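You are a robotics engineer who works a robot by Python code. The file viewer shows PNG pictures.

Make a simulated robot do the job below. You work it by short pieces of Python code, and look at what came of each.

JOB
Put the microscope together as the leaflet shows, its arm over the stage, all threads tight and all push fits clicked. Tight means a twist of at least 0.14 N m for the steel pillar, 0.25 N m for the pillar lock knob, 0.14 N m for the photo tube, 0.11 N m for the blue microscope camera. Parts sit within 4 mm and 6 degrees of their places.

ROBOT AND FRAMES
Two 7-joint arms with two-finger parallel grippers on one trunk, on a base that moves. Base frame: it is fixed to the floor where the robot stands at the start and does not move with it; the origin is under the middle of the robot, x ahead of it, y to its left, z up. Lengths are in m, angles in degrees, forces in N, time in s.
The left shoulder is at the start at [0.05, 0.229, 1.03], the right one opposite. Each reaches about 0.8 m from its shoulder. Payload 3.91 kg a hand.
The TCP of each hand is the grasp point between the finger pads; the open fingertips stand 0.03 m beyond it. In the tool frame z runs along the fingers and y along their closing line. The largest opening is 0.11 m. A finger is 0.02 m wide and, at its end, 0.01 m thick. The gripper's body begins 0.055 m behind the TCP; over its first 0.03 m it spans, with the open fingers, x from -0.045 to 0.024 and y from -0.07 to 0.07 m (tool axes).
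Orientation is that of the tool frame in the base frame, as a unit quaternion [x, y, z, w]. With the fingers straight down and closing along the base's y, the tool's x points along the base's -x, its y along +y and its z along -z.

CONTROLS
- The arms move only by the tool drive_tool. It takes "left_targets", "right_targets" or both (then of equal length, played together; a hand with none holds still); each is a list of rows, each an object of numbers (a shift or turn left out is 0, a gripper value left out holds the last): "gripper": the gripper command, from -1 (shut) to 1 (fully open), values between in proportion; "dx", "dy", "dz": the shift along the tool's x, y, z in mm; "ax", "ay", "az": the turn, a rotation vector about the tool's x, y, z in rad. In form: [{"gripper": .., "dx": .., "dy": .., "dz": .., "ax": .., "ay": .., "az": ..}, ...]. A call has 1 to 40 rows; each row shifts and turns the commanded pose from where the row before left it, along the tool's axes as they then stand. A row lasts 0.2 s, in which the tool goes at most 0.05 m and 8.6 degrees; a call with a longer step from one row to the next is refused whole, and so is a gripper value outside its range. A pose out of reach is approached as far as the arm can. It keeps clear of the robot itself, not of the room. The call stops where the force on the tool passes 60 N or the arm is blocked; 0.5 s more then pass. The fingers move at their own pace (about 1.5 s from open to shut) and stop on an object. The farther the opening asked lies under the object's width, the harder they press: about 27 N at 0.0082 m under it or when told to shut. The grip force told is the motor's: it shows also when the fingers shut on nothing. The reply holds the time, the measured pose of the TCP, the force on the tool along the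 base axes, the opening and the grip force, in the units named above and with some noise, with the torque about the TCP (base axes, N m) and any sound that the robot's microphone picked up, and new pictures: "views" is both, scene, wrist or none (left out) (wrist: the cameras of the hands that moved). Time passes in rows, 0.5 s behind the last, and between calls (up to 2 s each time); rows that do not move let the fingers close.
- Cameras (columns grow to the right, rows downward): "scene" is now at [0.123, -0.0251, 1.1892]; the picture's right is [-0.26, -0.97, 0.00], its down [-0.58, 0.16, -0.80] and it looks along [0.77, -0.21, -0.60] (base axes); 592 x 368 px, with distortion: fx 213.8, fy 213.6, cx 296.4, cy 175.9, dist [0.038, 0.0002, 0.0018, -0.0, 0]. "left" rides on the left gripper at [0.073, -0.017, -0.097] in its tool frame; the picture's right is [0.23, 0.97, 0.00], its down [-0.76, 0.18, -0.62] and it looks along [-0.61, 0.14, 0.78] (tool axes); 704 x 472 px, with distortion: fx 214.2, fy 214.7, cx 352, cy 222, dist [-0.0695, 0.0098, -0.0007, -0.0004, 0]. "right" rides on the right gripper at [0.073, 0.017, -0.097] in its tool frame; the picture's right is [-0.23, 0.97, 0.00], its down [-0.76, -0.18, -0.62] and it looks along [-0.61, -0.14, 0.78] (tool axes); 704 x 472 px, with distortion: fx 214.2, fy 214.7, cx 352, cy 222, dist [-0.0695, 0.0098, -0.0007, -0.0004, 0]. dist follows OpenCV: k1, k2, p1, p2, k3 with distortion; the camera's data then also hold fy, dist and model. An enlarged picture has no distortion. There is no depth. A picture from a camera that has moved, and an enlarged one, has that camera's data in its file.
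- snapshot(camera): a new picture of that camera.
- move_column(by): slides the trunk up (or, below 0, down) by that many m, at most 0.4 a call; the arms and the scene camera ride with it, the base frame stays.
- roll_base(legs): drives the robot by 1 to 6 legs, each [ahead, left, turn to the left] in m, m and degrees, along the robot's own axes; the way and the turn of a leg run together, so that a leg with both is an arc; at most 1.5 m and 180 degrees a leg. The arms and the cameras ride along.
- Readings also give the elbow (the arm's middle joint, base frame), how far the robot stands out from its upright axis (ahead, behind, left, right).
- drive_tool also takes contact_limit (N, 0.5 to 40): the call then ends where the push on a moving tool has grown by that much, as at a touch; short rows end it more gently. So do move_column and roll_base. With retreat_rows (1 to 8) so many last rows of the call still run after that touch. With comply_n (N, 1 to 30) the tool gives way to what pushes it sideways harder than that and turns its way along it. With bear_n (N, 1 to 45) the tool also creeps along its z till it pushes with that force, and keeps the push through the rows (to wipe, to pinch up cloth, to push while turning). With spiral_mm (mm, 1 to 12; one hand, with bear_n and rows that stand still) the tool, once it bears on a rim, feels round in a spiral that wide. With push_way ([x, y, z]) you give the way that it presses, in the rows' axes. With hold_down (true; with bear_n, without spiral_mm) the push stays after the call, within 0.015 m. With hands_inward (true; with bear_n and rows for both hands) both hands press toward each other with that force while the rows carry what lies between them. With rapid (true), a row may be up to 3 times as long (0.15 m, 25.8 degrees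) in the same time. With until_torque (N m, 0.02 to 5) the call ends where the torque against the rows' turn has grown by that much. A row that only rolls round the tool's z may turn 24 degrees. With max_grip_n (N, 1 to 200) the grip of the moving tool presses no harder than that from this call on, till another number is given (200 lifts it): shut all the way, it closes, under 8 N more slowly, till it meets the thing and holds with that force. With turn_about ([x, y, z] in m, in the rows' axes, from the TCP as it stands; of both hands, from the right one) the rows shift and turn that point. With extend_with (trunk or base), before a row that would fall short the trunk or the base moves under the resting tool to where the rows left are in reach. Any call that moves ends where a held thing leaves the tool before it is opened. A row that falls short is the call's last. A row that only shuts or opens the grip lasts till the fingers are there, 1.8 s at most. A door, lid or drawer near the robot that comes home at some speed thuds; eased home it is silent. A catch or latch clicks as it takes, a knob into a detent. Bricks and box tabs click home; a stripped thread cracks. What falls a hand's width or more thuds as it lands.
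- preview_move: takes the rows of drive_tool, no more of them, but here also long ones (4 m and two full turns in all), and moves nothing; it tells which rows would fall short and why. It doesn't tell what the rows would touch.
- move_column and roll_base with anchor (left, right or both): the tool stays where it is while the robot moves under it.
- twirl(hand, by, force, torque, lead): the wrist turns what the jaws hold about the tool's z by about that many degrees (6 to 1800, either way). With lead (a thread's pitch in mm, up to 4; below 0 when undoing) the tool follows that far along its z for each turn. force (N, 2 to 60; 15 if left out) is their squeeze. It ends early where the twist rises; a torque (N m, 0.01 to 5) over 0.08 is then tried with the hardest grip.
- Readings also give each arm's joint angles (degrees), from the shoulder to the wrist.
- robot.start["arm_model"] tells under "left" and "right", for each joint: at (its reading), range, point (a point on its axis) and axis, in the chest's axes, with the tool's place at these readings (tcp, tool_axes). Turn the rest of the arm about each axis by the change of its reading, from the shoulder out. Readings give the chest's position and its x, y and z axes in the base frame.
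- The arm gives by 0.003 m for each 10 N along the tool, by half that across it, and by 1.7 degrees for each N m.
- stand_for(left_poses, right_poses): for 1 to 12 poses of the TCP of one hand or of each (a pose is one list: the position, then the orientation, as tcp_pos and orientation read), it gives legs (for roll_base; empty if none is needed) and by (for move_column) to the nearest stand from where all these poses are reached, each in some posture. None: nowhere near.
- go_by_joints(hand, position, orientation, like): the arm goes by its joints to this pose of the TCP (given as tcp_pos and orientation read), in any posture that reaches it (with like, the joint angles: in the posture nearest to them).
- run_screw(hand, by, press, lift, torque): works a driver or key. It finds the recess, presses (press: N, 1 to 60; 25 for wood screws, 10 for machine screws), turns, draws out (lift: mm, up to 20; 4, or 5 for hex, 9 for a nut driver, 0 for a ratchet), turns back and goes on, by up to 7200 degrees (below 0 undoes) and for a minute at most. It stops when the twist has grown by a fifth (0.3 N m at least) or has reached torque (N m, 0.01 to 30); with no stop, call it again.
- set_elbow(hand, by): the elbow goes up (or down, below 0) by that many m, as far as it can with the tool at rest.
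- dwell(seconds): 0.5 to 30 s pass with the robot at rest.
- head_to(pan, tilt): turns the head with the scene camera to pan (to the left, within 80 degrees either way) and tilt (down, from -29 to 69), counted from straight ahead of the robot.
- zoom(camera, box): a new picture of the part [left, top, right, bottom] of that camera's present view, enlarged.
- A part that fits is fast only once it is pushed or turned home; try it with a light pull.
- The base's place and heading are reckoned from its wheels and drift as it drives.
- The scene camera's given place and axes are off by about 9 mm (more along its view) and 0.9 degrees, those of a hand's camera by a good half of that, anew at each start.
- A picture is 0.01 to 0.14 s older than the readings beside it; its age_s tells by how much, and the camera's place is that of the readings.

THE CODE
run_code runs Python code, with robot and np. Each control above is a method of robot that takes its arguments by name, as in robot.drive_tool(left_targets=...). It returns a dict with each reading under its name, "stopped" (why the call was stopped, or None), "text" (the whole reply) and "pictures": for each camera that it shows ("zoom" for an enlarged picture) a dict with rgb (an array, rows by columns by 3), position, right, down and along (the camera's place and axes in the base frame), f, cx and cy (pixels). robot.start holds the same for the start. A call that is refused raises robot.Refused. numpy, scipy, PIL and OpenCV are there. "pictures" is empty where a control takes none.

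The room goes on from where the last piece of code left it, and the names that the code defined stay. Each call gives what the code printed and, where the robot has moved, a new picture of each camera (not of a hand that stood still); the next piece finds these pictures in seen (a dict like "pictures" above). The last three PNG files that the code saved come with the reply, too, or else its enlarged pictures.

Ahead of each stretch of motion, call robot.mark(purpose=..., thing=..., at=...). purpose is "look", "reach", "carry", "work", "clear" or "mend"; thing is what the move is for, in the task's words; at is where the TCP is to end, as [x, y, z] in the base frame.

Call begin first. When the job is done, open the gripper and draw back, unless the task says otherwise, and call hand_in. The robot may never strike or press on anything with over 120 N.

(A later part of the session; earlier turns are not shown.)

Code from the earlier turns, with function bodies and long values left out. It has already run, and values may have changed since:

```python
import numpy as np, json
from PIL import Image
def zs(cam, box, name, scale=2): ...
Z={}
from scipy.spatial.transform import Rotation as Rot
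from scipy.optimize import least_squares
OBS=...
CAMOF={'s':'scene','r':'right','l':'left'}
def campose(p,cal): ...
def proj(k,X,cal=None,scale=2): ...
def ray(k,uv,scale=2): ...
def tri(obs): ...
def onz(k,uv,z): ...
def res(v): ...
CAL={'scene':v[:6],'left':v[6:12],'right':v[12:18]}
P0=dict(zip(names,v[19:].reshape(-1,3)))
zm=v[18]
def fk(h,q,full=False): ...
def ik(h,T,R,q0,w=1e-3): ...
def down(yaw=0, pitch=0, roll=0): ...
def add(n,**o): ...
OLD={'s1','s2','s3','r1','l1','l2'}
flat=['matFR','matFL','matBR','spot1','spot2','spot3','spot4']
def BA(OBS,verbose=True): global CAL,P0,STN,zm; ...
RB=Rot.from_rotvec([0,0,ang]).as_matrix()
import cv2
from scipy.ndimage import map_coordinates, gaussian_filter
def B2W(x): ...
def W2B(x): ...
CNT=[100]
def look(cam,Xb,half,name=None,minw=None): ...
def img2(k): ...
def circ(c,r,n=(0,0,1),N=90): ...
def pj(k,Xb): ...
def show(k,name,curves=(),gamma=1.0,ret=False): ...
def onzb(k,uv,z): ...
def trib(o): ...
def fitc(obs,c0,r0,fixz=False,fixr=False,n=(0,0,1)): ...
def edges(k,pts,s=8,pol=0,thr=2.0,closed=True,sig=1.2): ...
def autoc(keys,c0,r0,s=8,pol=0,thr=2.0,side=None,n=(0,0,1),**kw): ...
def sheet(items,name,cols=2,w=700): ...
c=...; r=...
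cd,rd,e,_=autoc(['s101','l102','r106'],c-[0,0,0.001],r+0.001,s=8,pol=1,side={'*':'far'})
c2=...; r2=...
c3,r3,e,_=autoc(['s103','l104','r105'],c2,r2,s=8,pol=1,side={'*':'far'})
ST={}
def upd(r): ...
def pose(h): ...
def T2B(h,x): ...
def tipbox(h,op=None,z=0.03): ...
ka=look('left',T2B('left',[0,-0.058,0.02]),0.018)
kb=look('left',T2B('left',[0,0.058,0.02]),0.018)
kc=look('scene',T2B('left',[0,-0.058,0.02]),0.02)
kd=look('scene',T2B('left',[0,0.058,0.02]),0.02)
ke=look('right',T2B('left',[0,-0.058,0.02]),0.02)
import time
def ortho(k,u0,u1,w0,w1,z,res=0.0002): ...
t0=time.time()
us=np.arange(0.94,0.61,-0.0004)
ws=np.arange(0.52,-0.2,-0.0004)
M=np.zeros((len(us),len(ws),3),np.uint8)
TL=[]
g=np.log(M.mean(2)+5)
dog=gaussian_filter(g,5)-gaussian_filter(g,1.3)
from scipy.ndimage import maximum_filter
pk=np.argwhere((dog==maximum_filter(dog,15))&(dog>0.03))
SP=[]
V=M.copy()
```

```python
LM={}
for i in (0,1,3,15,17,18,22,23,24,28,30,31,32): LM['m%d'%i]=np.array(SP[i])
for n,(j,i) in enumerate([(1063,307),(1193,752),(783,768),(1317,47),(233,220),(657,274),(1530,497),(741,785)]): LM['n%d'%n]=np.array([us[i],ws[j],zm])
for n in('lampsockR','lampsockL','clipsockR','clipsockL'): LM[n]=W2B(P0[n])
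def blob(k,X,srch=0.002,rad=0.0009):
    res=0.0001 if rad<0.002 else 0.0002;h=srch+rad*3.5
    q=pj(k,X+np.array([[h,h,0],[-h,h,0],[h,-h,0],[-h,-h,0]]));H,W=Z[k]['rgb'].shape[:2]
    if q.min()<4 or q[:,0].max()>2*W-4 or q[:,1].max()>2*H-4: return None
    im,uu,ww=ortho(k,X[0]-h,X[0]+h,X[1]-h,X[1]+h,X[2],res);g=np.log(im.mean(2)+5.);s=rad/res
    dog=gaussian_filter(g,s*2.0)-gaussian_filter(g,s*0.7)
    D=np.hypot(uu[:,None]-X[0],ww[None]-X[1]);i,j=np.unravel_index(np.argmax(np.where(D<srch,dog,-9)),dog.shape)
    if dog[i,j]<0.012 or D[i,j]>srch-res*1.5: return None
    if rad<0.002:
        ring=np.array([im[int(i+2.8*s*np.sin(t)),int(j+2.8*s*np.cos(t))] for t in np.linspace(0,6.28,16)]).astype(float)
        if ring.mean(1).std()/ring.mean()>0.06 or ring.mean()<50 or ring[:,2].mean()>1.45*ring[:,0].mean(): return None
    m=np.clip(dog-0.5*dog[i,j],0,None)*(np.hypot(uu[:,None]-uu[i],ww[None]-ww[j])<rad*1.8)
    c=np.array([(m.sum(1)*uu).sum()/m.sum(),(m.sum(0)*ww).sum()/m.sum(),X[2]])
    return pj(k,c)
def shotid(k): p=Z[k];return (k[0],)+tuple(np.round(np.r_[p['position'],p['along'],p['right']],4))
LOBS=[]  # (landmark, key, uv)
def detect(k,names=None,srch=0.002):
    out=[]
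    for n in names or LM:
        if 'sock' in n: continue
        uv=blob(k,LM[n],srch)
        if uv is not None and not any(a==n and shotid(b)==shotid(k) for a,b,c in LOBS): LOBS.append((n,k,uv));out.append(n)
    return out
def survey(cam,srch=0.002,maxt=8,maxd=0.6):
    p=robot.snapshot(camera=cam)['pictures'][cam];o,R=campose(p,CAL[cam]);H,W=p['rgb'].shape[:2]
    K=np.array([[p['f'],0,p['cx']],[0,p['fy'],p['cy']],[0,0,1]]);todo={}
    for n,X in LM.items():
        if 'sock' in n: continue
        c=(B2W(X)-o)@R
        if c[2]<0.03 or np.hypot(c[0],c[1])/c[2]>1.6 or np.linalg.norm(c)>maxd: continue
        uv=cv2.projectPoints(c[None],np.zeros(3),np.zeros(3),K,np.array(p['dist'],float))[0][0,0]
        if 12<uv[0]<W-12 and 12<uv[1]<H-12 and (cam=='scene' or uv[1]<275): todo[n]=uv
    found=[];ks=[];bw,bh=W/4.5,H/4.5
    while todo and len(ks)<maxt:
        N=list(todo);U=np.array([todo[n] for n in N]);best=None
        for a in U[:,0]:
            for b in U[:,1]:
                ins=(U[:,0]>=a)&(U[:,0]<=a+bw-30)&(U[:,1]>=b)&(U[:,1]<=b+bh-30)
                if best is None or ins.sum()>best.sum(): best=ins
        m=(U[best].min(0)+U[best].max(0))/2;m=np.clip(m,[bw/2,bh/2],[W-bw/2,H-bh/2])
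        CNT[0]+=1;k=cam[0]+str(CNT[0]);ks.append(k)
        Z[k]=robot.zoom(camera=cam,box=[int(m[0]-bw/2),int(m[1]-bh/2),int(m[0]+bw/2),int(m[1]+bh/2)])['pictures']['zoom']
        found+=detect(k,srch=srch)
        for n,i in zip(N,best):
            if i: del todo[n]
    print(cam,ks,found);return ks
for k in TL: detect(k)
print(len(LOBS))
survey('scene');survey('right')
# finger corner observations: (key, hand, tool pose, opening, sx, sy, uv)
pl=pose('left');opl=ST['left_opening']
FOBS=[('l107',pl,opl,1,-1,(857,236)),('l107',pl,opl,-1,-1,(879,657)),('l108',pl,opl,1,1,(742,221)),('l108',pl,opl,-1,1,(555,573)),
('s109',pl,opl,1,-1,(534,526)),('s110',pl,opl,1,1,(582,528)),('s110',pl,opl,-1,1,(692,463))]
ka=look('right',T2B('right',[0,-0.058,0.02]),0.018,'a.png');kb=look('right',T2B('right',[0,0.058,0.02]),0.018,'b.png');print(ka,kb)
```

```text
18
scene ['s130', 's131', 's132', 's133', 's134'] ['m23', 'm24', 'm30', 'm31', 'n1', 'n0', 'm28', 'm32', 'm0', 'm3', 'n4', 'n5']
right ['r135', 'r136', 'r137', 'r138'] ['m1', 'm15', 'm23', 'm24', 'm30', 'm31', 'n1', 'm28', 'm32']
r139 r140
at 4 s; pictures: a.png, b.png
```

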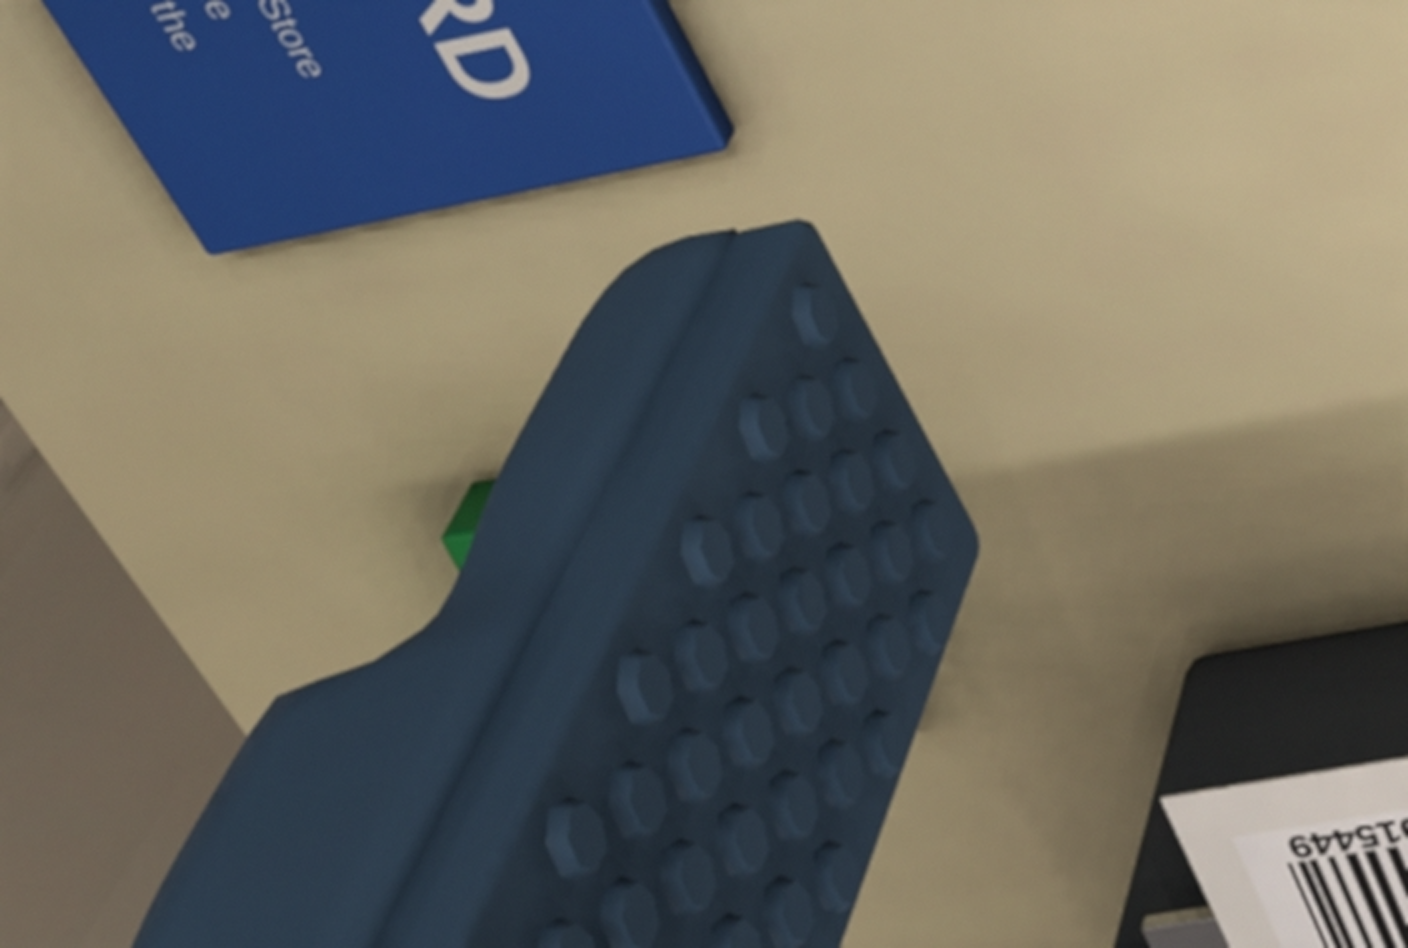

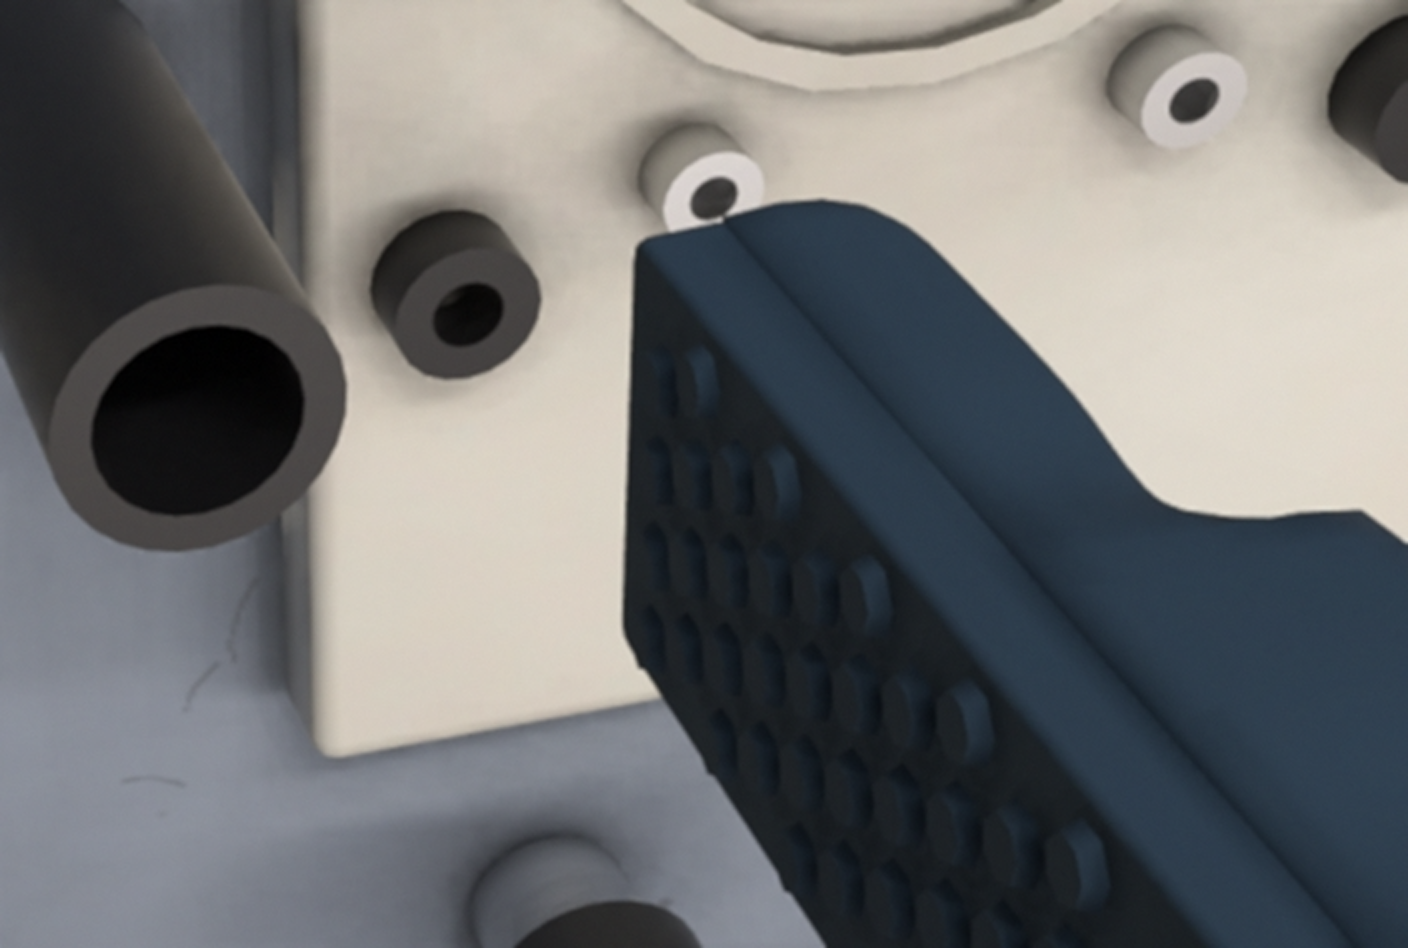

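```python
pr=pose('right');opr=ST['right_opening']
FOBS+=[('r139',pr,opr,1,-1,(812,218)),('r139',pr,opr,-1,-1,(982,545)),('r140',pr,opr,1,1,(636,243)),('r140',pr,opr,-1,1,(623,633))]
SHOT={}
def camraw(p):
    R=np.stack([p['right'],p['down'],p['along']],1).astype(float)
    return np.array(p['position'],float),Rot.from_matrix(R).as_matrix()
FING=np.array([0.01,0.0005,0.026])
PM={n:W2B(P0[n]) for n in P0}
def BA2(verbose=True):
    global CAL,zm,FING,SHOT,STN
    rows=[(n,k,uv,1.0) for n,k,uv in LOBS]+[('_'+n,k,uv,3.0 if k in OLD else 2.0) for n in OBS if len(OBS[n])>1 for k,uv in OBS[n].items()]
    names=sorted({r[0] for r in rows});ni={n:i for i,n in enumerate(names)}
    shots=sorted({shotid(r[1]) for r in rows}|{shotid(f[0]) for f in FOBS});si={s:i for i,s in enumerate(shots)}
    allk=[r[1] for r in rows]+[f[0] for f in FOBS];nr=len(rows)
    ci=np.array(['slr'.index(k[0]) for k in allk]);S=np.array([si[shotid(k)] for k in allk])
    O=np.array([camraw(Z[k])[0] for k in allk])@RB;Rr=np.array([RB.T@camraw(Z[k])[1] for k in allk])
    F=np.array([[Z[k]['f'],Z[k]['cx'],Z[k]['cy']] for k in allk]);UV=np.array([r[2] for r in rows]+[f[5] for f in FOBS],float)
    SG=np.array([r[3]*max(1.0,Z[r[1]]['f']/800) for r in rows]+[4.0]*len(FOBS));I=np.array([ni[r[0]] for r in rows]);old=np.array([k in OLD for k in allk])
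    own=np.array([False]*nr+[f[0][0]!='s' and np.linalg.norm(W2B(Z[f[0]]['position'])-f[1][0])<0.13 for f in FOBS])
    fl=np.array([ni[n] for n in names if n[0] in 'mn' or n[1:] in flat])
    X0=np.array([PM.get(n[1:],None) if n[0]=='_' and n[1:] in PM else (trib(OBS[n[1:]])[0] if n[0]=='_' else LM[n]) for n in names])
    ns=len(shots);FP=np.array([f[1][0] for f in FOBS]);FR=np.array([f[1][1] for f in FOBS]);FO=np.array([[f[2],f[3],f[4]] for f in FOBS])
    def res(v):
        cal=v[:18].reshape(3,6);sh=v[25:25+6*ns].reshape(-1,6);X=v[25+6*ns:].reshape(-1,3)
        t=np.stack([FO[:,1]*v[22],FO[:,2]*(FO[:,0]/2+v[23]),np.full(len(FO),v[24])],1)
        P=np.r_[X[I],FP+np.einsum('nij,nj->ni',FR,t)]
        P[old]=P[old]@Rot.from_rotvec([0,0,v[21]]).as_matrix().T+[v[19],v[20],0]
        c=cal[ci]+sh[S]*np.where(own,0.0,1.0)[:,None]
        q=np.einsum('nji,nj->ni',Rr,P-O)-c[:,:3];q=Rot.from_rotvec(-c[:,3:]).apply(q)
        uv=(q[:,:2]/q[:,2:]*F[:,:1]+F[:,1:]+.5)*2-.5
        return np.r_[((uv-UV)/SG[:,None]).ravel(),(X[fl,2]-v[18])/0.0001,(cal/np.array([[1],[.6],[.6]])/np.array([.006]*3+[.009]*3)).ravel(),v[19:22]/.01,(v[22]-.01)/.001,(v[23]-.0005)/.001,(v[24]-.028)/.003,(sh/np.array([.0003]*3+[.001]*3)).ravel()]
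    v0=np.r_[CAL['scene'],CAL['left'],CAL['right'],zm,STN,FING,np.concatenate([SHOT.get(s,np.zeros(6)) for s in shots]),X0.ravel()]
    s=least_squares(res,v0,x_scale=0.001,loss='soft_l1',max_nfev=30);v=s.x
    CAL={'scene':v[:6],'left':v[6:12],'right':v[12:18]};zm=v[18];STN=v[19:22];FING=v[22:25]
    SHOT=dict(zip(shots,v[25:25+6*ns].reshape(-1,6)))
    for n,x in zip(names,v[25+6*ns:].reshape(-1,3)):
        if n[0]=='_':
            PM[n[1:]]=x
            if n[1:] in LM: LM[n[1:]]=x
        else: LM[n]=x
    for n in LM:
        if n[0] in 'mn': LM[n][2]=zm
    sd=np.sqrt(np.diag(np.linalg.inv(s.jac.T@s.jac)));e=np.linalg.norm(s.fun[:2*len(allk)].reshape(-1,2),axis=1)
    if verbose:
        for i,c in enumerate(CAL): print(c,CAL[c]*1000,'+-',np.round(sd[6*i:6*i+6]*1000,1))
        print('zm',round(zm,4),round(sd[18],4),'finger',FING,sd[22:25],'cost',round(s.cost,1),len(allk),'shot rms',np.array(list(SHOT.values())).std(0)*1000)
        print('outliers',[(rows[i][0] if i<nr else 'F',allk[i],round(e[i],1)) for i in np.where(e>3)[0]])
def campose(p,cal):
    o,R=camraw(p);key=tuple(np.round(np.r_[p['position'],p['along'],p['right']],4))
    for c in 'slr':
        if (c,)+key in SHOT: cal=cal+SHOT[(c,)+key]
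    return o+R@cal[:3], R@Rot.from_rotvec(cal[3:]).as_matrix()
BA2()
for n in PM: print(n,PM[n],round(PM[n][2]-zm,4))
```

```text
scene [  7.7147   2.0164 -14.1209  12.3465   2.5729   0.3647] +- [0.6 1.6 1.6 1.6 1.6 1.2]
left [ 5.791  -0.2357  3.5759 -2.4817 -4.7513  4.5031] +- [0.2 1.3 1.7 1.7 1.4 1.1]
right [-6.5552 -1.9106 -4.1118  1.5664 -3.7697  3.8856] +- [0.2 1.4 1.7 1.6 1.3 1.1]
zm 0.8603 0.0022 finger [0.0097 0.0011 0.0278] [0.0001 0.0002 0.0021] cost 28.5 188 shot rms [0.0521 0.0519 0.067  0.3527 0.2828 0.2165]
outliers []
matFR [ 0.6176 -0.1905  0.8603] -0.0
clip1top [ 0.687  -0.1424  0.8814] 0.0212
clip2top [ 0.7368 -0.1727  0.8816] 0.0213
clip1tip [ 0.6418 -0.1419  0.8659] 0.0057
clip2tip [ 0.692  -0.1724  0.8657] 0.0054
matFL [0.6203 0.5077 0.8603] -0.0
piltip [0.6462 0.2851 0.8787] 0.0185
red [0.7068 0.2836 0.8734] 0.0131
spot1 [ 0.6428 -0.0854  0.8603] -0.0
spot2 [0.6379 0.0403 0.8603] 0.0
spot3 [0.6437 0.1026 0.8603] 0.0
spot4 [0.6462 0.1378 0.8603] -0.0
lampsockR [ 0.7943 -0.0504  0.8925] 0.0322
lampsockL [0.7947 0.0661 0.8926] 0.0324
clipsockR [ 0.7866 -0.0202  0.8903] 0.03
clipsockL [0.7868 0.036  0.8901] 0.0298
matBR [ 0.9378 -0.1921  0.8603] -0.0
sleevetop [ 0.7675 -0.0961  0.9516] 0.0914
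armtop [0.7555 0.1765 0.936 ] 0.0758
washer [0.81   0.309  0.8651] 0.0048
eye1top [0.7684 0.248  0.9175] 0.0572
eye2top [ 0.9119 -0.0291  0.9171] 0.0568
cup1top [0.7685 0.3577 0.8775] 0.0172
cup2top [0.9136 0.2587 0.8775] 0.0172
zoomtop [0.6987 0.3938 0.9462] 0.0859
camtop [0.7982 0.4672 0.9085] 0.0482
knobtop [0.8987 0.0467 0.8816] 0.0214
armring [0.8565 0.1489 0.892 ] 0.0318
studtop [0.8397 0.0079 0.8956] 0.0353
at 4 s; pictures: none, as the robot has not moved
```

```python
from scipy.spatial.transform import Slerp
CMD={'left':None,'right':None}
def gval(op): return float(np.clip(op/0.11*2-1,-1,1))
def cur(h): return CMD[h] if CMD[h] is not None else pose(h)
def densify(p0,R0,wps,blend):
    P=[p0]+[np.array(w[0],float) for w in wps];Rs=[R0]
    for w in wps: Rs.append(w[1] if len(w)>1 and w[1] is not None else Rs[-1])
    seg=[max(np.linalg.norm(P[i+1]-P[i]),Rot.from_matrix(Rs[i].T@Rs[i+1]).magnitude()*0.30,1e-5) for i in range(len(wps))]
    s=np.r_[0,np.cumsum(seg)];sl=Slerp(s,Rot.from_matrix(np.array(Rs)));P=np.array(P)
    lin=lambda t:np.array([np.interp(t,s,P[:,j]) for j in range(3)])
    def at(t):
        t=min(max(t,0),s[-1])
        for i in range(1,len(s)-1):
            b=min(blend,seg[i-1]*.5,seg[i]*.5)
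            if abs(t-s[i])<b:
                a=(t-s[i]+b)/(2*b);r0,r1,r2=sl([s[i]-b,s[i],s[i]+b])
                ra=r0*Rot.from_rotvec((r0.inv()*r1).as_rotvec()*a);rb=r1*Rot.from_rotvec((r1.inv()*r2).as_rotvec()*a)
                return (1-a)**2*lin(s[i]-b)+2*a*(1-a)*P[i]+a*a*lin(s[i]+b),(ra*Rot.from_rotvec((ra.inv()*rb).as_rotvec()*a)).as_matrix()
        return lin(t),sl(t).as_matrix()
    return at,s
def prof(n):
    if n<=2: return np.arange(1,n+1)/n
    m=min(3,n//2);w=np.minimum(np.minimum(np.arange(1,n+1),np.arange(n,0,-1))/(m+.5),1);return np.cumsum(w)/w.sum()
def mkrows(paths,v=0.18,blend=0.04,n=None):
    D={h:densify(*cur(h),w,blend) for h,w in paths.items()}
    L=max(d[1][-1] for d in D.values())
    if n is None:
        n=1
        while np.diff(np.r_[0,prof(n)]).max()*L>min(v*0.2,0.043): n+=1
    out={};ends={}
    for h,(at,s) in D.items():
        p,R=cur(h);rows=[];tp=0;done=set()
        for f in prof(n):
            t=f*s[-1];q,Q=at(t);d=R.T@(q-p)*1000;a=Rot.from_matrix(R.T@Q).as_rotvec()
            row=dict(dx=float(d[0]),dy=float(d[1]),dz=float(d[2]),ax=float(a[0]),ay=float(a[1]),az=float(a[2]))
            for i,w in enumerate(paths[h]):
                if len(w)>2 and w[2] is not None and i not in done and t>s[i]: row['gripper']=gval(w[2]);done.add(i)
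            rows.append(row);p,R=q,Q
        out[h]=rows;ends[h]=(p,R)
    return out,ends
def brief(r,hs=('left','right')):
    s='t=%s stopped=%s'%(r.get('time_s'),r.get('stopped'))
    for h in hs:
        p,R=pose(h);e=Rot.from_matrix(R@Rot.from_quat([0,1,0,0]).as_matrix().T).as_euler('ZYX',degrees=True)
        s+='\n %s p=%s ypr=%s F=%s T=%s op=%s g=%s q=%s'%(h,p,np.round(e*[1,-1,1],2),np.round(W2B(ST[h+'_contact_force']),1),np.round(W2B(ST[h+'_wrist_torque']),2),ST[h+'_opening'],ST[h+'_grasp_force'],np.round(ST[h+'_joint angles']).astype(int).tolist())
    known=('time_s','left_','right_','trunk travel','robot x','stands out','chest ','head pan')
    ex=[l for l in r['text'].split('\n') if not l.startswith(known) or 'mean' in l]
    print(s+('\n '+' | '.join(ex) if ex else ''))
def drive(rows,quiet=False,**kw):
    r=upd(robot.drive_tool(**{h+'_targets':v for h,v in rows.items()},**kw))
    for h in rows: CMD[h]=None
    if not quiet: brief(r,tuple(rows))
    return r
def prev(v=0.18,blend=0.04,**paths):
    rows,_=mkrows(paths,v,blend);print(len(list(rows.values())[0]),robot.preview_move(**{h+'_targets':x[:40] for h,x in rows.items()})['text'])
def go(left=None,right=None,v=0.18,blend=0.04,n=None,tail=0,**kw):
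    paths={h:w for h,w in(('left',left),('right',right)) if w}
    rows,ends=mkrows(paths,v,blend,n)
    for h in rows: rows[h]+=[{}]*0+[dict(dx=0.0)]*tail
    N=len(list(rows.values())[0])
    for i in range(0,N,40):
        r=drive({h:x[i:i+40] for h,x in rows.items()},**kw)
        if r['stopped']: return r
    for h in paths:
        p,R=pose(h);e=(p-ends[h][0])*1000;a=np.degrees(Rot.from_matrix(R@ends[h][1].T).as_rotvec())
        print('  err',h,np.round(e,1),np.round(a,2),'rows',N)
    return r
def mark(purpose,thing,Xb): robot.mark(purpose=purpose,thing=thing,at=[float(x) for x in B2W(Xb)])
cd,rd,e,_=autoc(['s101','l102','r106'],np.array([0.679,0.189,0.8718]),0.042,s=14,pol=1,side={'*':'far'});print(cd,rd,e)
tgt=np.array([cd[0],cd[1],0.94])
prev(left=[(tgt,down(0),0.104)])
mark('reach','stage plate',[cd[0],cd[1],0.896])
r=go(left=[(tgt,down(0),0.104)])
print(r['text'])
```

```text
[0.6791 0.189  0.8719] 0.042139038964727774 0.07549384233308097
9 every row is in reach
t=6.3 stopped=None
 left p=[0.6765 0.1873 0.9412] ypr=[ 0.21  0.13 -0.1 ] F=[0.  0.2 0.2] T=[ 0.01 -0.01 -0.01] op=0.1038 g=0.0 q=[116, 42, -100, 118, -69, 88, -107]
 left joints allow a turn about the tool's z of: [70.0, -300.0]
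  err left [-2.6 -1.8  1.2] [-0.1  -0.13  0.21] rows 9
time_s: 6.3
left_tcp_pos: [0.7019, 0.0096, 0.9412]
left_orientation: [0.126, 0.992, -0.001, 0.001]
left_contact_force: [0.1, 0.2, 0.2]
left_wrist_torque: [0.01, -0.01, -0.01]
left_opening: 0.1038
left_grasp_force: 0.0
left_joint angles: [116.4, 42.5, -100.3, 118.2, -69.4, 88.0, -106.9]
left_elbow: [0.6727, 0.3094, 1.1355]
right_tcp_pos: [0.5969, -0.3364, 1.1731]
right_orientation: [0.123, 0.992, 0.0, 0.0]
right_contact_force: [-0.5, 0.2, -0.3]
right_wrist_torque: [0.02, 0.04, 0.02]
right_opening: 0.1097
right_grasp_force: 0.0
right_joint angles: [144.9, 43.5, -100.4, 92.3, -47.5, 115.2, -125.0]
right_elbow: [0.3874, -0.4985, 1.2219]
left joints allow a turn about the tool's z of: [70.0, -300.0]
trunk travel left (down, up): [-0.25, 0.253]
robot x, y, heading: [0.3104, -0.0374, -14.2]
stands out: [0.416, 0.295, 0.487, 0.495]
chest position: [0.3085, -0.0373, 1.0302]
chest axes: [[0.9696, -0.2447, 0.0], [0.2447, 0.9696, 0.0], [0.0, 0.0, 1.0]]
head pan, tilt: [9.9, 45.9]
at 6 s; pictures: scene, left
```

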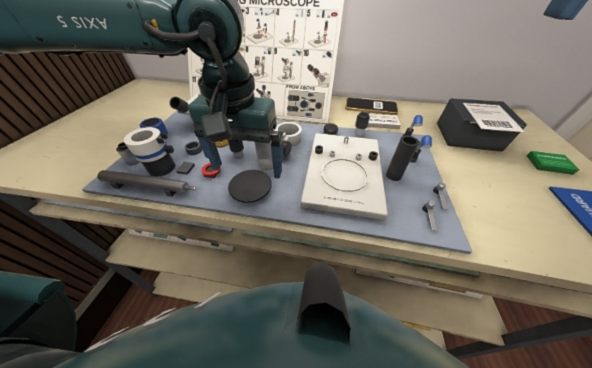

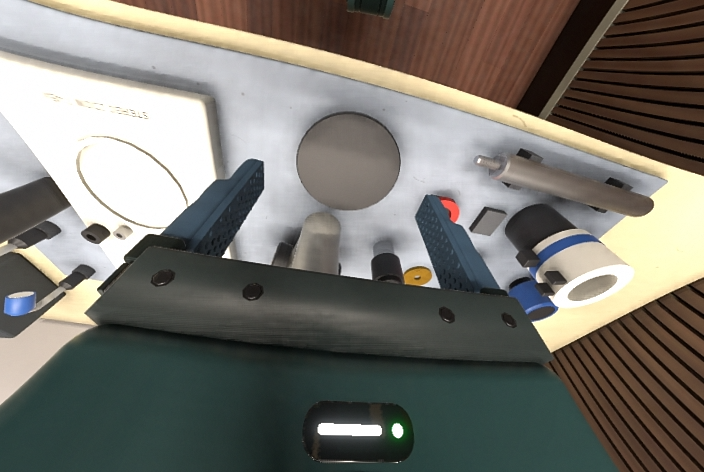

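```python
CAMT={'left':(np.array([0.073,-0.017,-0.097]),None),'right':(np.array([0.073,0.017,-0.097]),None)}
p=robot.snapshot(camera='left')['pictures']['left'];pp,RR=pose('left')
print(RR.T@(W2B(p['position'])-pp), RR.T@RB.T@camraw(p)[1])
survey('left',srch=0.003)
ka=look('scene',T2B('left',[0,-0.058,0.02]),0.02,'a.png');kb=look('scene',T2B('left',[0,0.058,0.02]),0.02,'b.png');print(ka,kb)
kd=look('left',cd,0.05)
def corners(h,op=None):
    op=ST[h+'_opening'] if op is None else op
    return T2B(h,[[sx*FING[0],sy*(op/2+FING[1]),FING[2]] for sy in(-1,1) for sx in(1,-1)])
BA2()
show(ka,'a.png',[corners('left')],gamma=.6);show(kb,'b.png',[corners('left')],gamma=.6)
print(pj(ka,corners('left')),pj(kb,corners('left')))
print(autoc(['s101','l102','r106',kd],cd,rd,s=14,pol=1,side={'*':'far'})[:3])
```

```text
[ 0.0717 -0.017  -0.0976] [[ 0.2246 -0.7629 -0.6062]
 [ 0.9744  0.1739  0.1422]
 [-0.0031 -0.6226  0.7825]]
left ['l141', 'l142', 'l143', 'l144', 'l145', 'l146'] ['m17', 'm18', 'm30', 'n2', 'm15', 'n0', 'm31', 'n1', 'm24']
s147 s148
scene [  7.8222   1.6836 -13.9168  11.8137   1.9965   0.5261] +- [0.6 1.6 1.6 1.6 1.6 1.2]
left [ 5.6318 -0.1204  3.9198 -1.5392 -4.0129  4.8077] +- [0.2 1.3 1.7 1.4 1.2 1. ]
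right [-6.6493 -1.8565 -3.7187  2.0316 -2.9884  4.0509] +- [0.2 1.4 1.7 1.6 1.3 1. ]
zm 0.8605 0.0022 finger [0.0097 0.001  0.0277] [0.0001 0.0002 0.0021] cost 34.0 197 shot rms [0.2228 0.1382 0.1905 0.4269 0.3325 0.2547]
outliers []
[[ 525.3846  478.5081]
 [ 567.6168  358.4511]
 [-376.9062  362.1857]
 [-306.0992  249.8936]] [[1522.2472  609.4813]
 [1565.0809  487.7145]
 [ 607.1056  491.5023]
 [ 678.9211  377.6108]]
(array([0.679 , 0.1891, 0.8721]), np.float64(0.042058860851110526), np.float64(0.16176475386333294))
at 6 s; pictures: a.png, b.png
```

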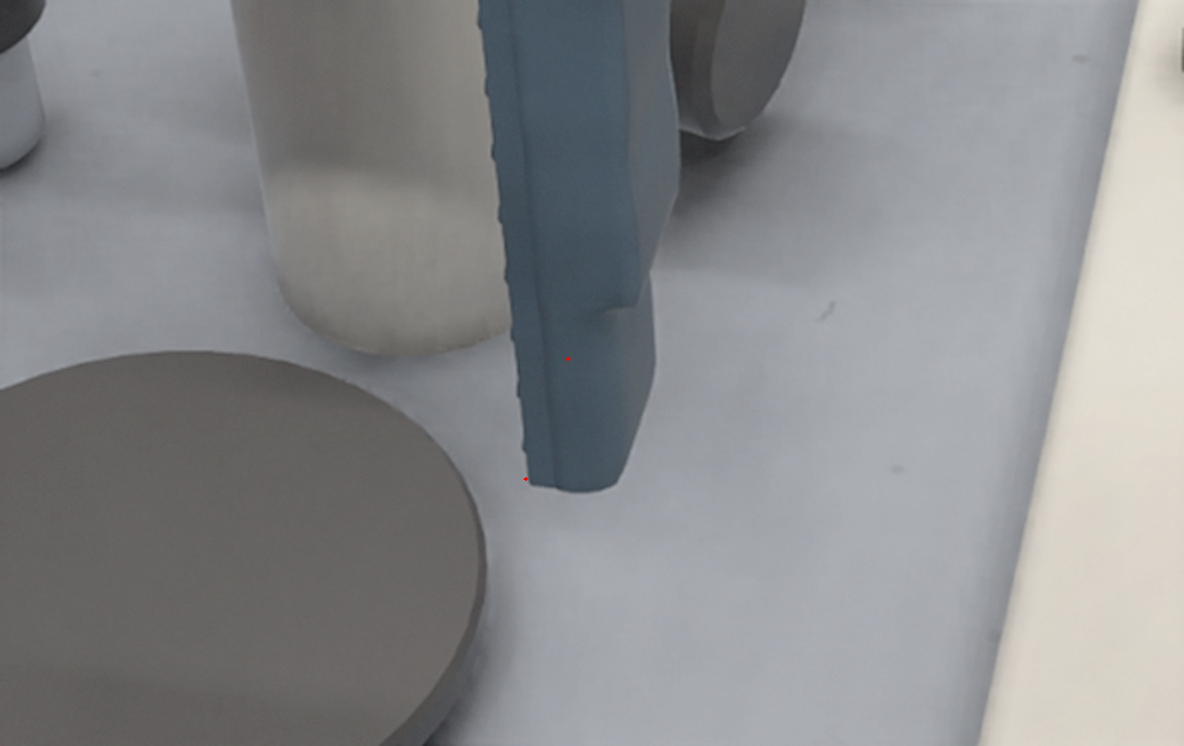

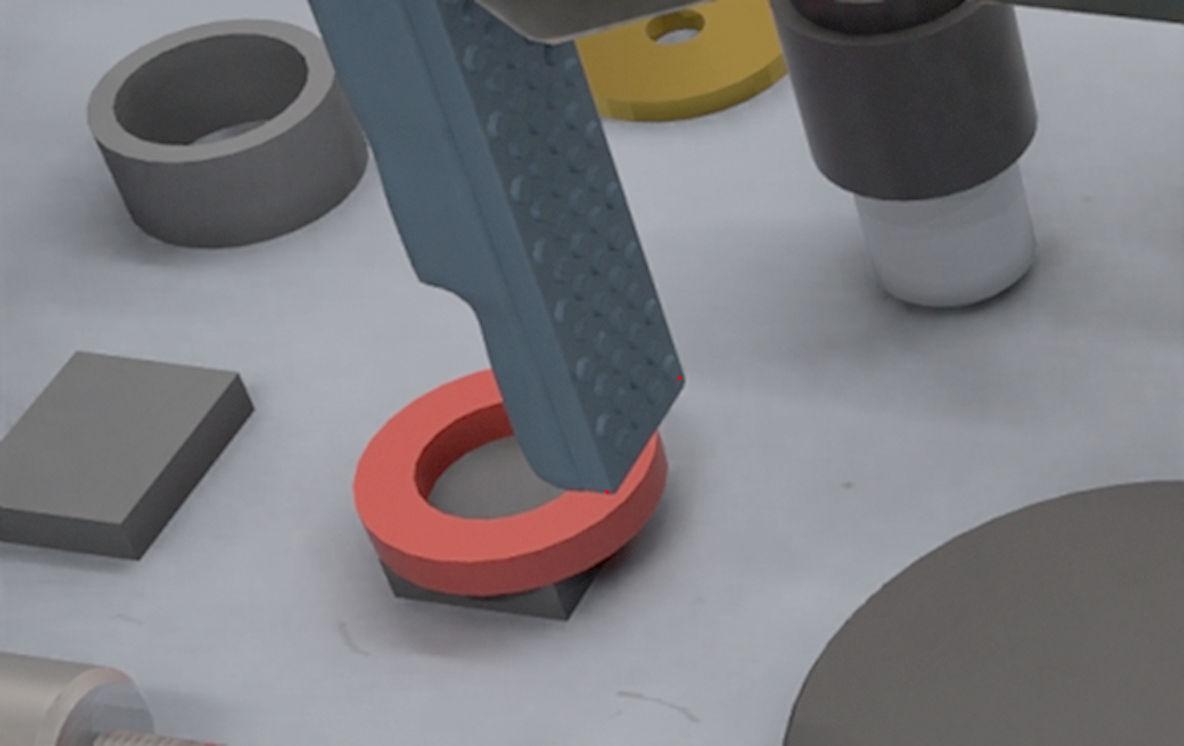

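```python
r=upd(robot.dwell(seconds=0.5));brief(r,('left',))
p=robot.snapshot(camera='left')['pictures']['left'];pp,RR=pose('left')
print(W2B(p['position']),W2B(Z[kd]['position']),RR.T@(W2B(p['position'])-pp))
p=robot.snapshot(camera='right')['pictures']['right'];pp,RR=pose('right')
print(RR.T@(W2B(p['position'])-pp), RR.T@RB.T@camraw(p)[1])
print(r['left_tcp_pos'],r['left_orientation'])
```

```text
t=6.8 stopped=None
 left p=[0.6767 0.1874 0.9416] ypr=[ 0.21  0.13 -0.1 ] F=[ 0.4 -0.2  0.7] T=[ 0.05  0.   -0.02] op=0.1038 g=0.0 q=[116, 42, -100, 118, -69, 88, -107]
 left_mean force: [0.37, -0.08, 0.26] | right_mean force: [0.3, -0.1, 0.21]
[0.6049 0.1702 1.0391] [0.6047 0.1702 1.0387] [ 0.0716 -0.0171 -0.0976]
[ 0.073   0.0179 -0.0967] [[-0.2288 -0.7606 -0.6075]
 [ 0.9735 -0.1792 -0.1422]
 [-0.0007 -0.624   0.7815]]
[0.7021, 0.0097, 0.9416] [0.126, 0.992, -0.001, 0.001]
at 7 s; pictures: scene
```

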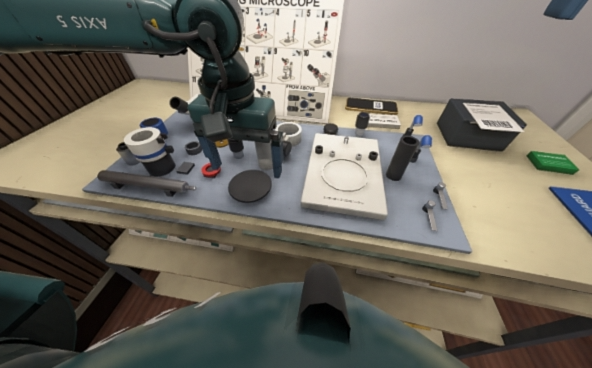

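```python
def camnom(h):
    s=1 if h=='left' else -1;a=0.2276;b=np.sqrt(1-a*a);cz=0.7813;sz=np.sqrt(1-cz*cz)
    return np.array([0.073,-s*0.0171,-0.0967]),np.array([[s*a,b,0],[-b*cz,s*a*cz,-sz],[-b*sz,s*a*sz,cz]]).T
def toolof(k):
    """tool pose (bench frame) belonging to hand picture k, with the shot's correction"""
    h=CAMOF[k[0]];o,R=camraw(Z[k]);c=SHOT.get(shotid(k),np.zeros(6))
    o=o+R@c[:3];R=R@Rot.from_rotvec(c[3:]).as_matrix();t,Q=camnom(h);Rt=R@Q.T
    return W2B(o-Rt@t),RB.T@Rt
def toolraw(k):
    h=CAMOF[k[0]];o,R=camraw(Z[k]);t,Q=camnom(h);Rt=R@Q.T
    return W2B(o-Rt@t),RB.T@Rt
FOBS=[(f[0],toolraw(f[0]))+f[2:] if f[0][0]!='s' else f for f in FOBS]
pl=toolraw(kd);pl=((pl[0]+pose('left')[0])/2,pl[1])
FOBS+=[('s147',pl,0.1038,1,-1,(530,485)),('s148',pl,0.1038,1,1,(614,492)),('s148',pl,0.1038,-1,1,(686,381))]
import inspect
BA2()
print(toolof(kd)[0],toolraw(kd)[0],pose('left')[0])
cd,rd,e,_=autoc(['s101','l102','r106',kd],cd,rd,s=10,pol=1,side={'*':'far'});print(cd,rd,e)
ct,rt,e=fitc({'s101':[(244,380),(925,305),(530,592),(400,574)],'l102':[(414,575),(1003,520),(735,209),(690,887)]},cd,0.041);print(ct,rt,e)
k2=look('left',[0.734,0.008,0.883],0.06)
cr,rr,e,_=autoc(['s103','l104','r105',k2],np.array([0.734,0.0077,0.883]),0.0425,s=8,pol=1,side={'*':'far'});print(cr,rr,e)
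show(kd,'a.png',[circ(cd,rd),circ(cd-[0,0,.004],rd)]);show(k2,'b.png',[circ(cr,rr),circ(cr-[0,0,.003],rr)])
```

```text
scene [  7.86     0.9923 -12.6306  13.0049   1.6705   0.763 ] +- [0.6 1.6 1.6 1.5 1.5 1.1]
left [ 4.3931  0.8203  4.3364 -1.5919 -3.2929  5.7986] +- [0.2 1.3 1.7 1.3 1.1 1. ]
right [-6.0622 -2.2506 -2.5059  0.7518 -2.135   5.4177] +- [0.2 1.3 1.7 1.5 1.3 1. ]
zm 0.8615 0.0022 finger [0.0096 0.0004 0.0276] [0.0001 0.0002 0.0021] cost 34.3 200 shot rms [0.1411 0.095  0.0885 0.3069 0.4173 0.3311]
outliers [('F', 's109', np.float64(3.5))]
[0.6776 0.1872 0.9416] [0.6777 0.1874 0.942 ] [0.6767 0.1874 0.9416]
[0.6801 0.1888 0.8731] 0.04192112192317374 0.13726006121418663
[0.6801 0.1887 0.8738] 0.041093188733174135 0.12143006633928817
[0.7344 0.0084 0.8841] 0.04239686675887261 0.1534370741065242
at 7 s; pictures: a.png, b.png
```

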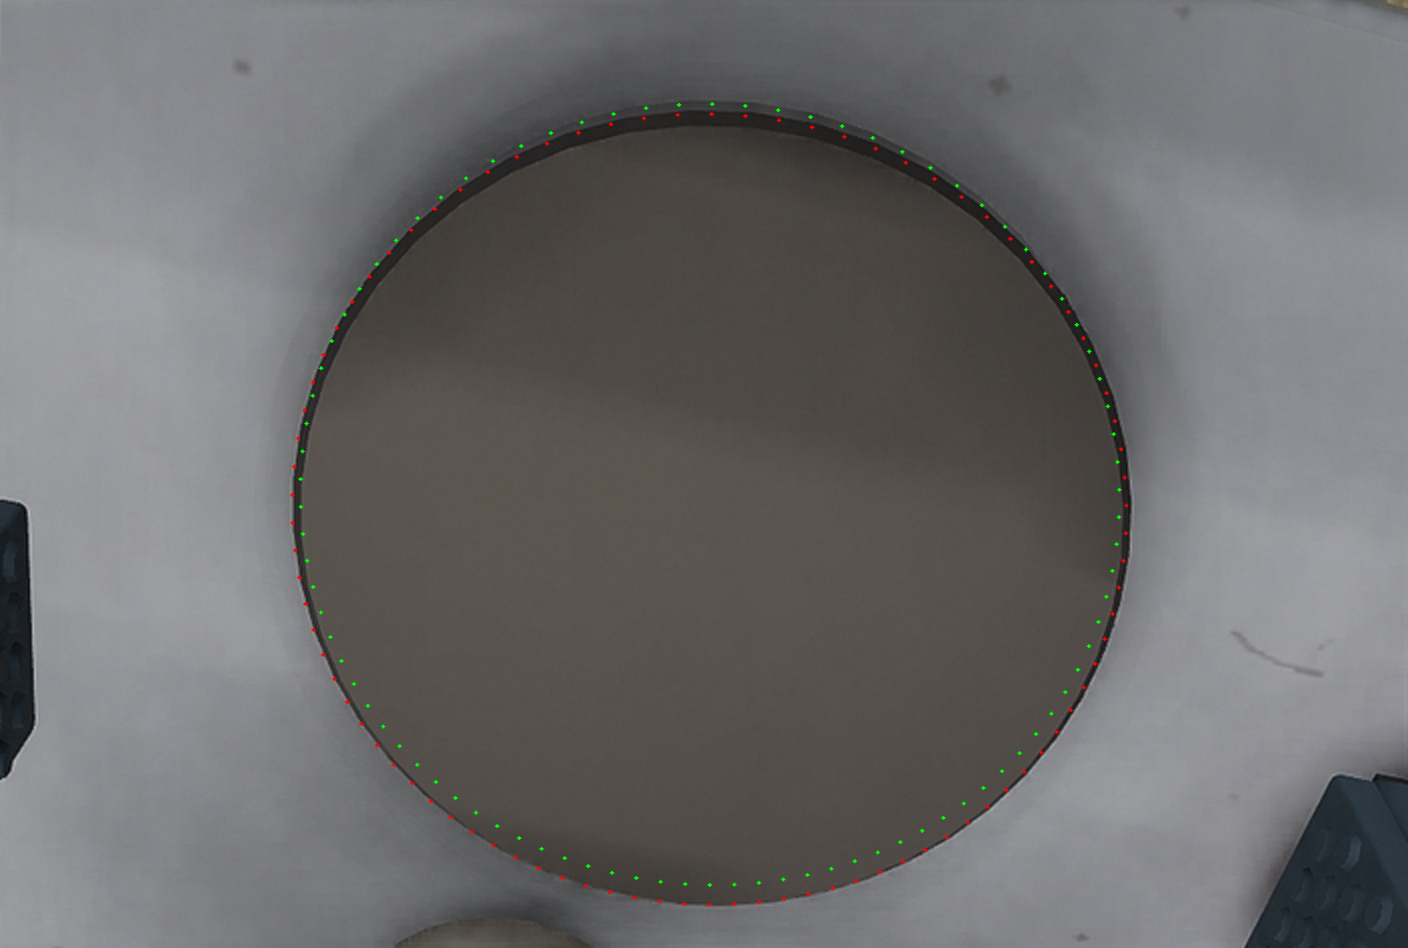

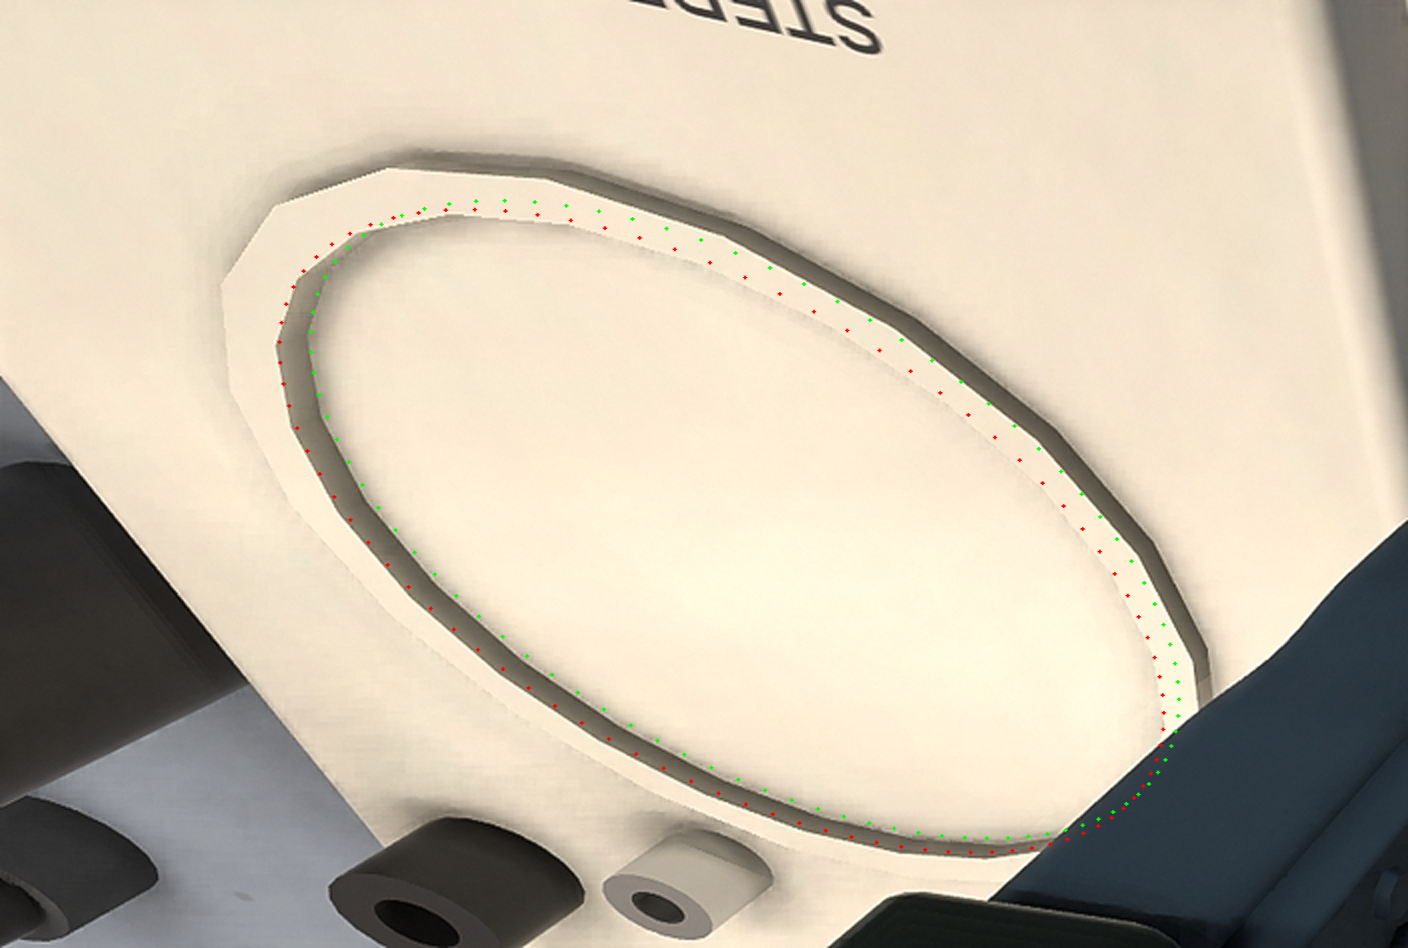

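```python
CMD['left']=toolof(kd)
tg=np.array([ct[0],ct[1],ct[2]-0.0043+FING[2]])
mark('reach','stage plate',tg)
r=go(left=[(tg,down(0),0.096)],v=0.08)
def fix(h,srch=0.002,maxt=4,ba=False):
    """hand pose from landmarks seen by its own camera"""
    ks=survey(h,srch=srch,maxt=maxt,maxd=0.5)
    if not ks:
        CNT[0]+=1;k=h[0]+str(CNT[0]);Z[k]=robot.zoom(camera=h,box=[250,100,450,234])['pictures']['zoom'];ks=[k]
    k=ks[0];resect(k)
    if ba: BA2()
    a=toolof(k);print(' tool',a[0],'-raw',np.round((a[0]-toolraw(k)[0])*1000,1),'-tcp',np.round((a[0]-pose(h)[0])*1000,1),'ypr',ypr(a[1]))
    CMD[h]=a;return k
def ypr(R): return np.round(Rot.from_matrix(R@Rot.from_quat([0,1,0,0]).as_matrix().T).as_euler('ZYX',degrees=True)*[1,-1,1],2)
def resect(k):
    sid=shotid(k);L=[(n,kk,uv) for n,kk,uv in LOBS if shotid(kk)==sid]
    if not L: return
    def f(v):
        SHOT[sid]=v
        return np.r_[np.concatenate([(pj(kk,LM[n])-uv)/max(1.2,Z[kk]['f']/600) for n,kk,uv in L]),v/np.array([.0005]*3+[.001]*3)]
    s=least_squares(f,np.zeros(6),x_scale=1e-3,loss='soft_l1',diff_step=None);SHOT[sid]=s.x
    print(' resect',len(L),'res',np.round(np.linalg.norm(s.fun[:-6].reshape(-1,2),axis=1),1))
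k=fix('left')
ka=look('scene',T2B('left',[0,-0.048,0.025]),0.016);kb=look('scene',T2B('left',[0,0.048,0.025]),0.016)
def corners(h,op=None):
    op=ST[h+'_opening'] if op is None else op;p,R=cur(h)
    return p+np.array([[sx*FING[0],sy*(op/2+FING[1]),FING[2]] for sy in(-1,1) for sx in(1,-1)])@R.T
print(corners('left'))
show(ka,'a.png',[corners('left'),circ(ct,rt)],gamma=.6);show(kb,'b.png',[corners('left'),circ(ct,rt)],gamma=.6)
kc=look('left',ct,0.055);show(kc,'c.png',[corners('left'),circ(ct,rt)],gamma=.7)
```

```text
t=8.0 stopped=None
 left p=[0.6803 0.1892 0.8976] ypr=[ 0.21  0.13 -0.1 ] F=[-0.8  0.1  0.1] T=[ 0.03 -0.01  0.04] op=0.0958 g=0.1 q=[112, 43, -103, 120, -76, 84, -106]
 left joints allow a turn about the tool's z of: [60.0, -300.0]
  err left [0.1 0.5 0.5] [-0.1  -0.13  0.21] rows 4
left ['l151', 'l152', 'l153', 'l154'] ['m30', 'n2', 'm31']
 resect 3 res [0.4 0.3 0.4]
 tool [0.6803 0.1901 0.8983] -raw [0.5 1.  1. ] -tcp [0.  1.  0.7] ypr [ 0.08 -0.03  0.06]
[[0.6707 0.1418 0.8707]
 [0.6899 0.1419 0.8706]
 [0.6706 0.2385 0.8708]
 [0.6898 0.2385 0.8707]]
at 8 s; pictures: scene, left, a.png, b.png, c.png
```

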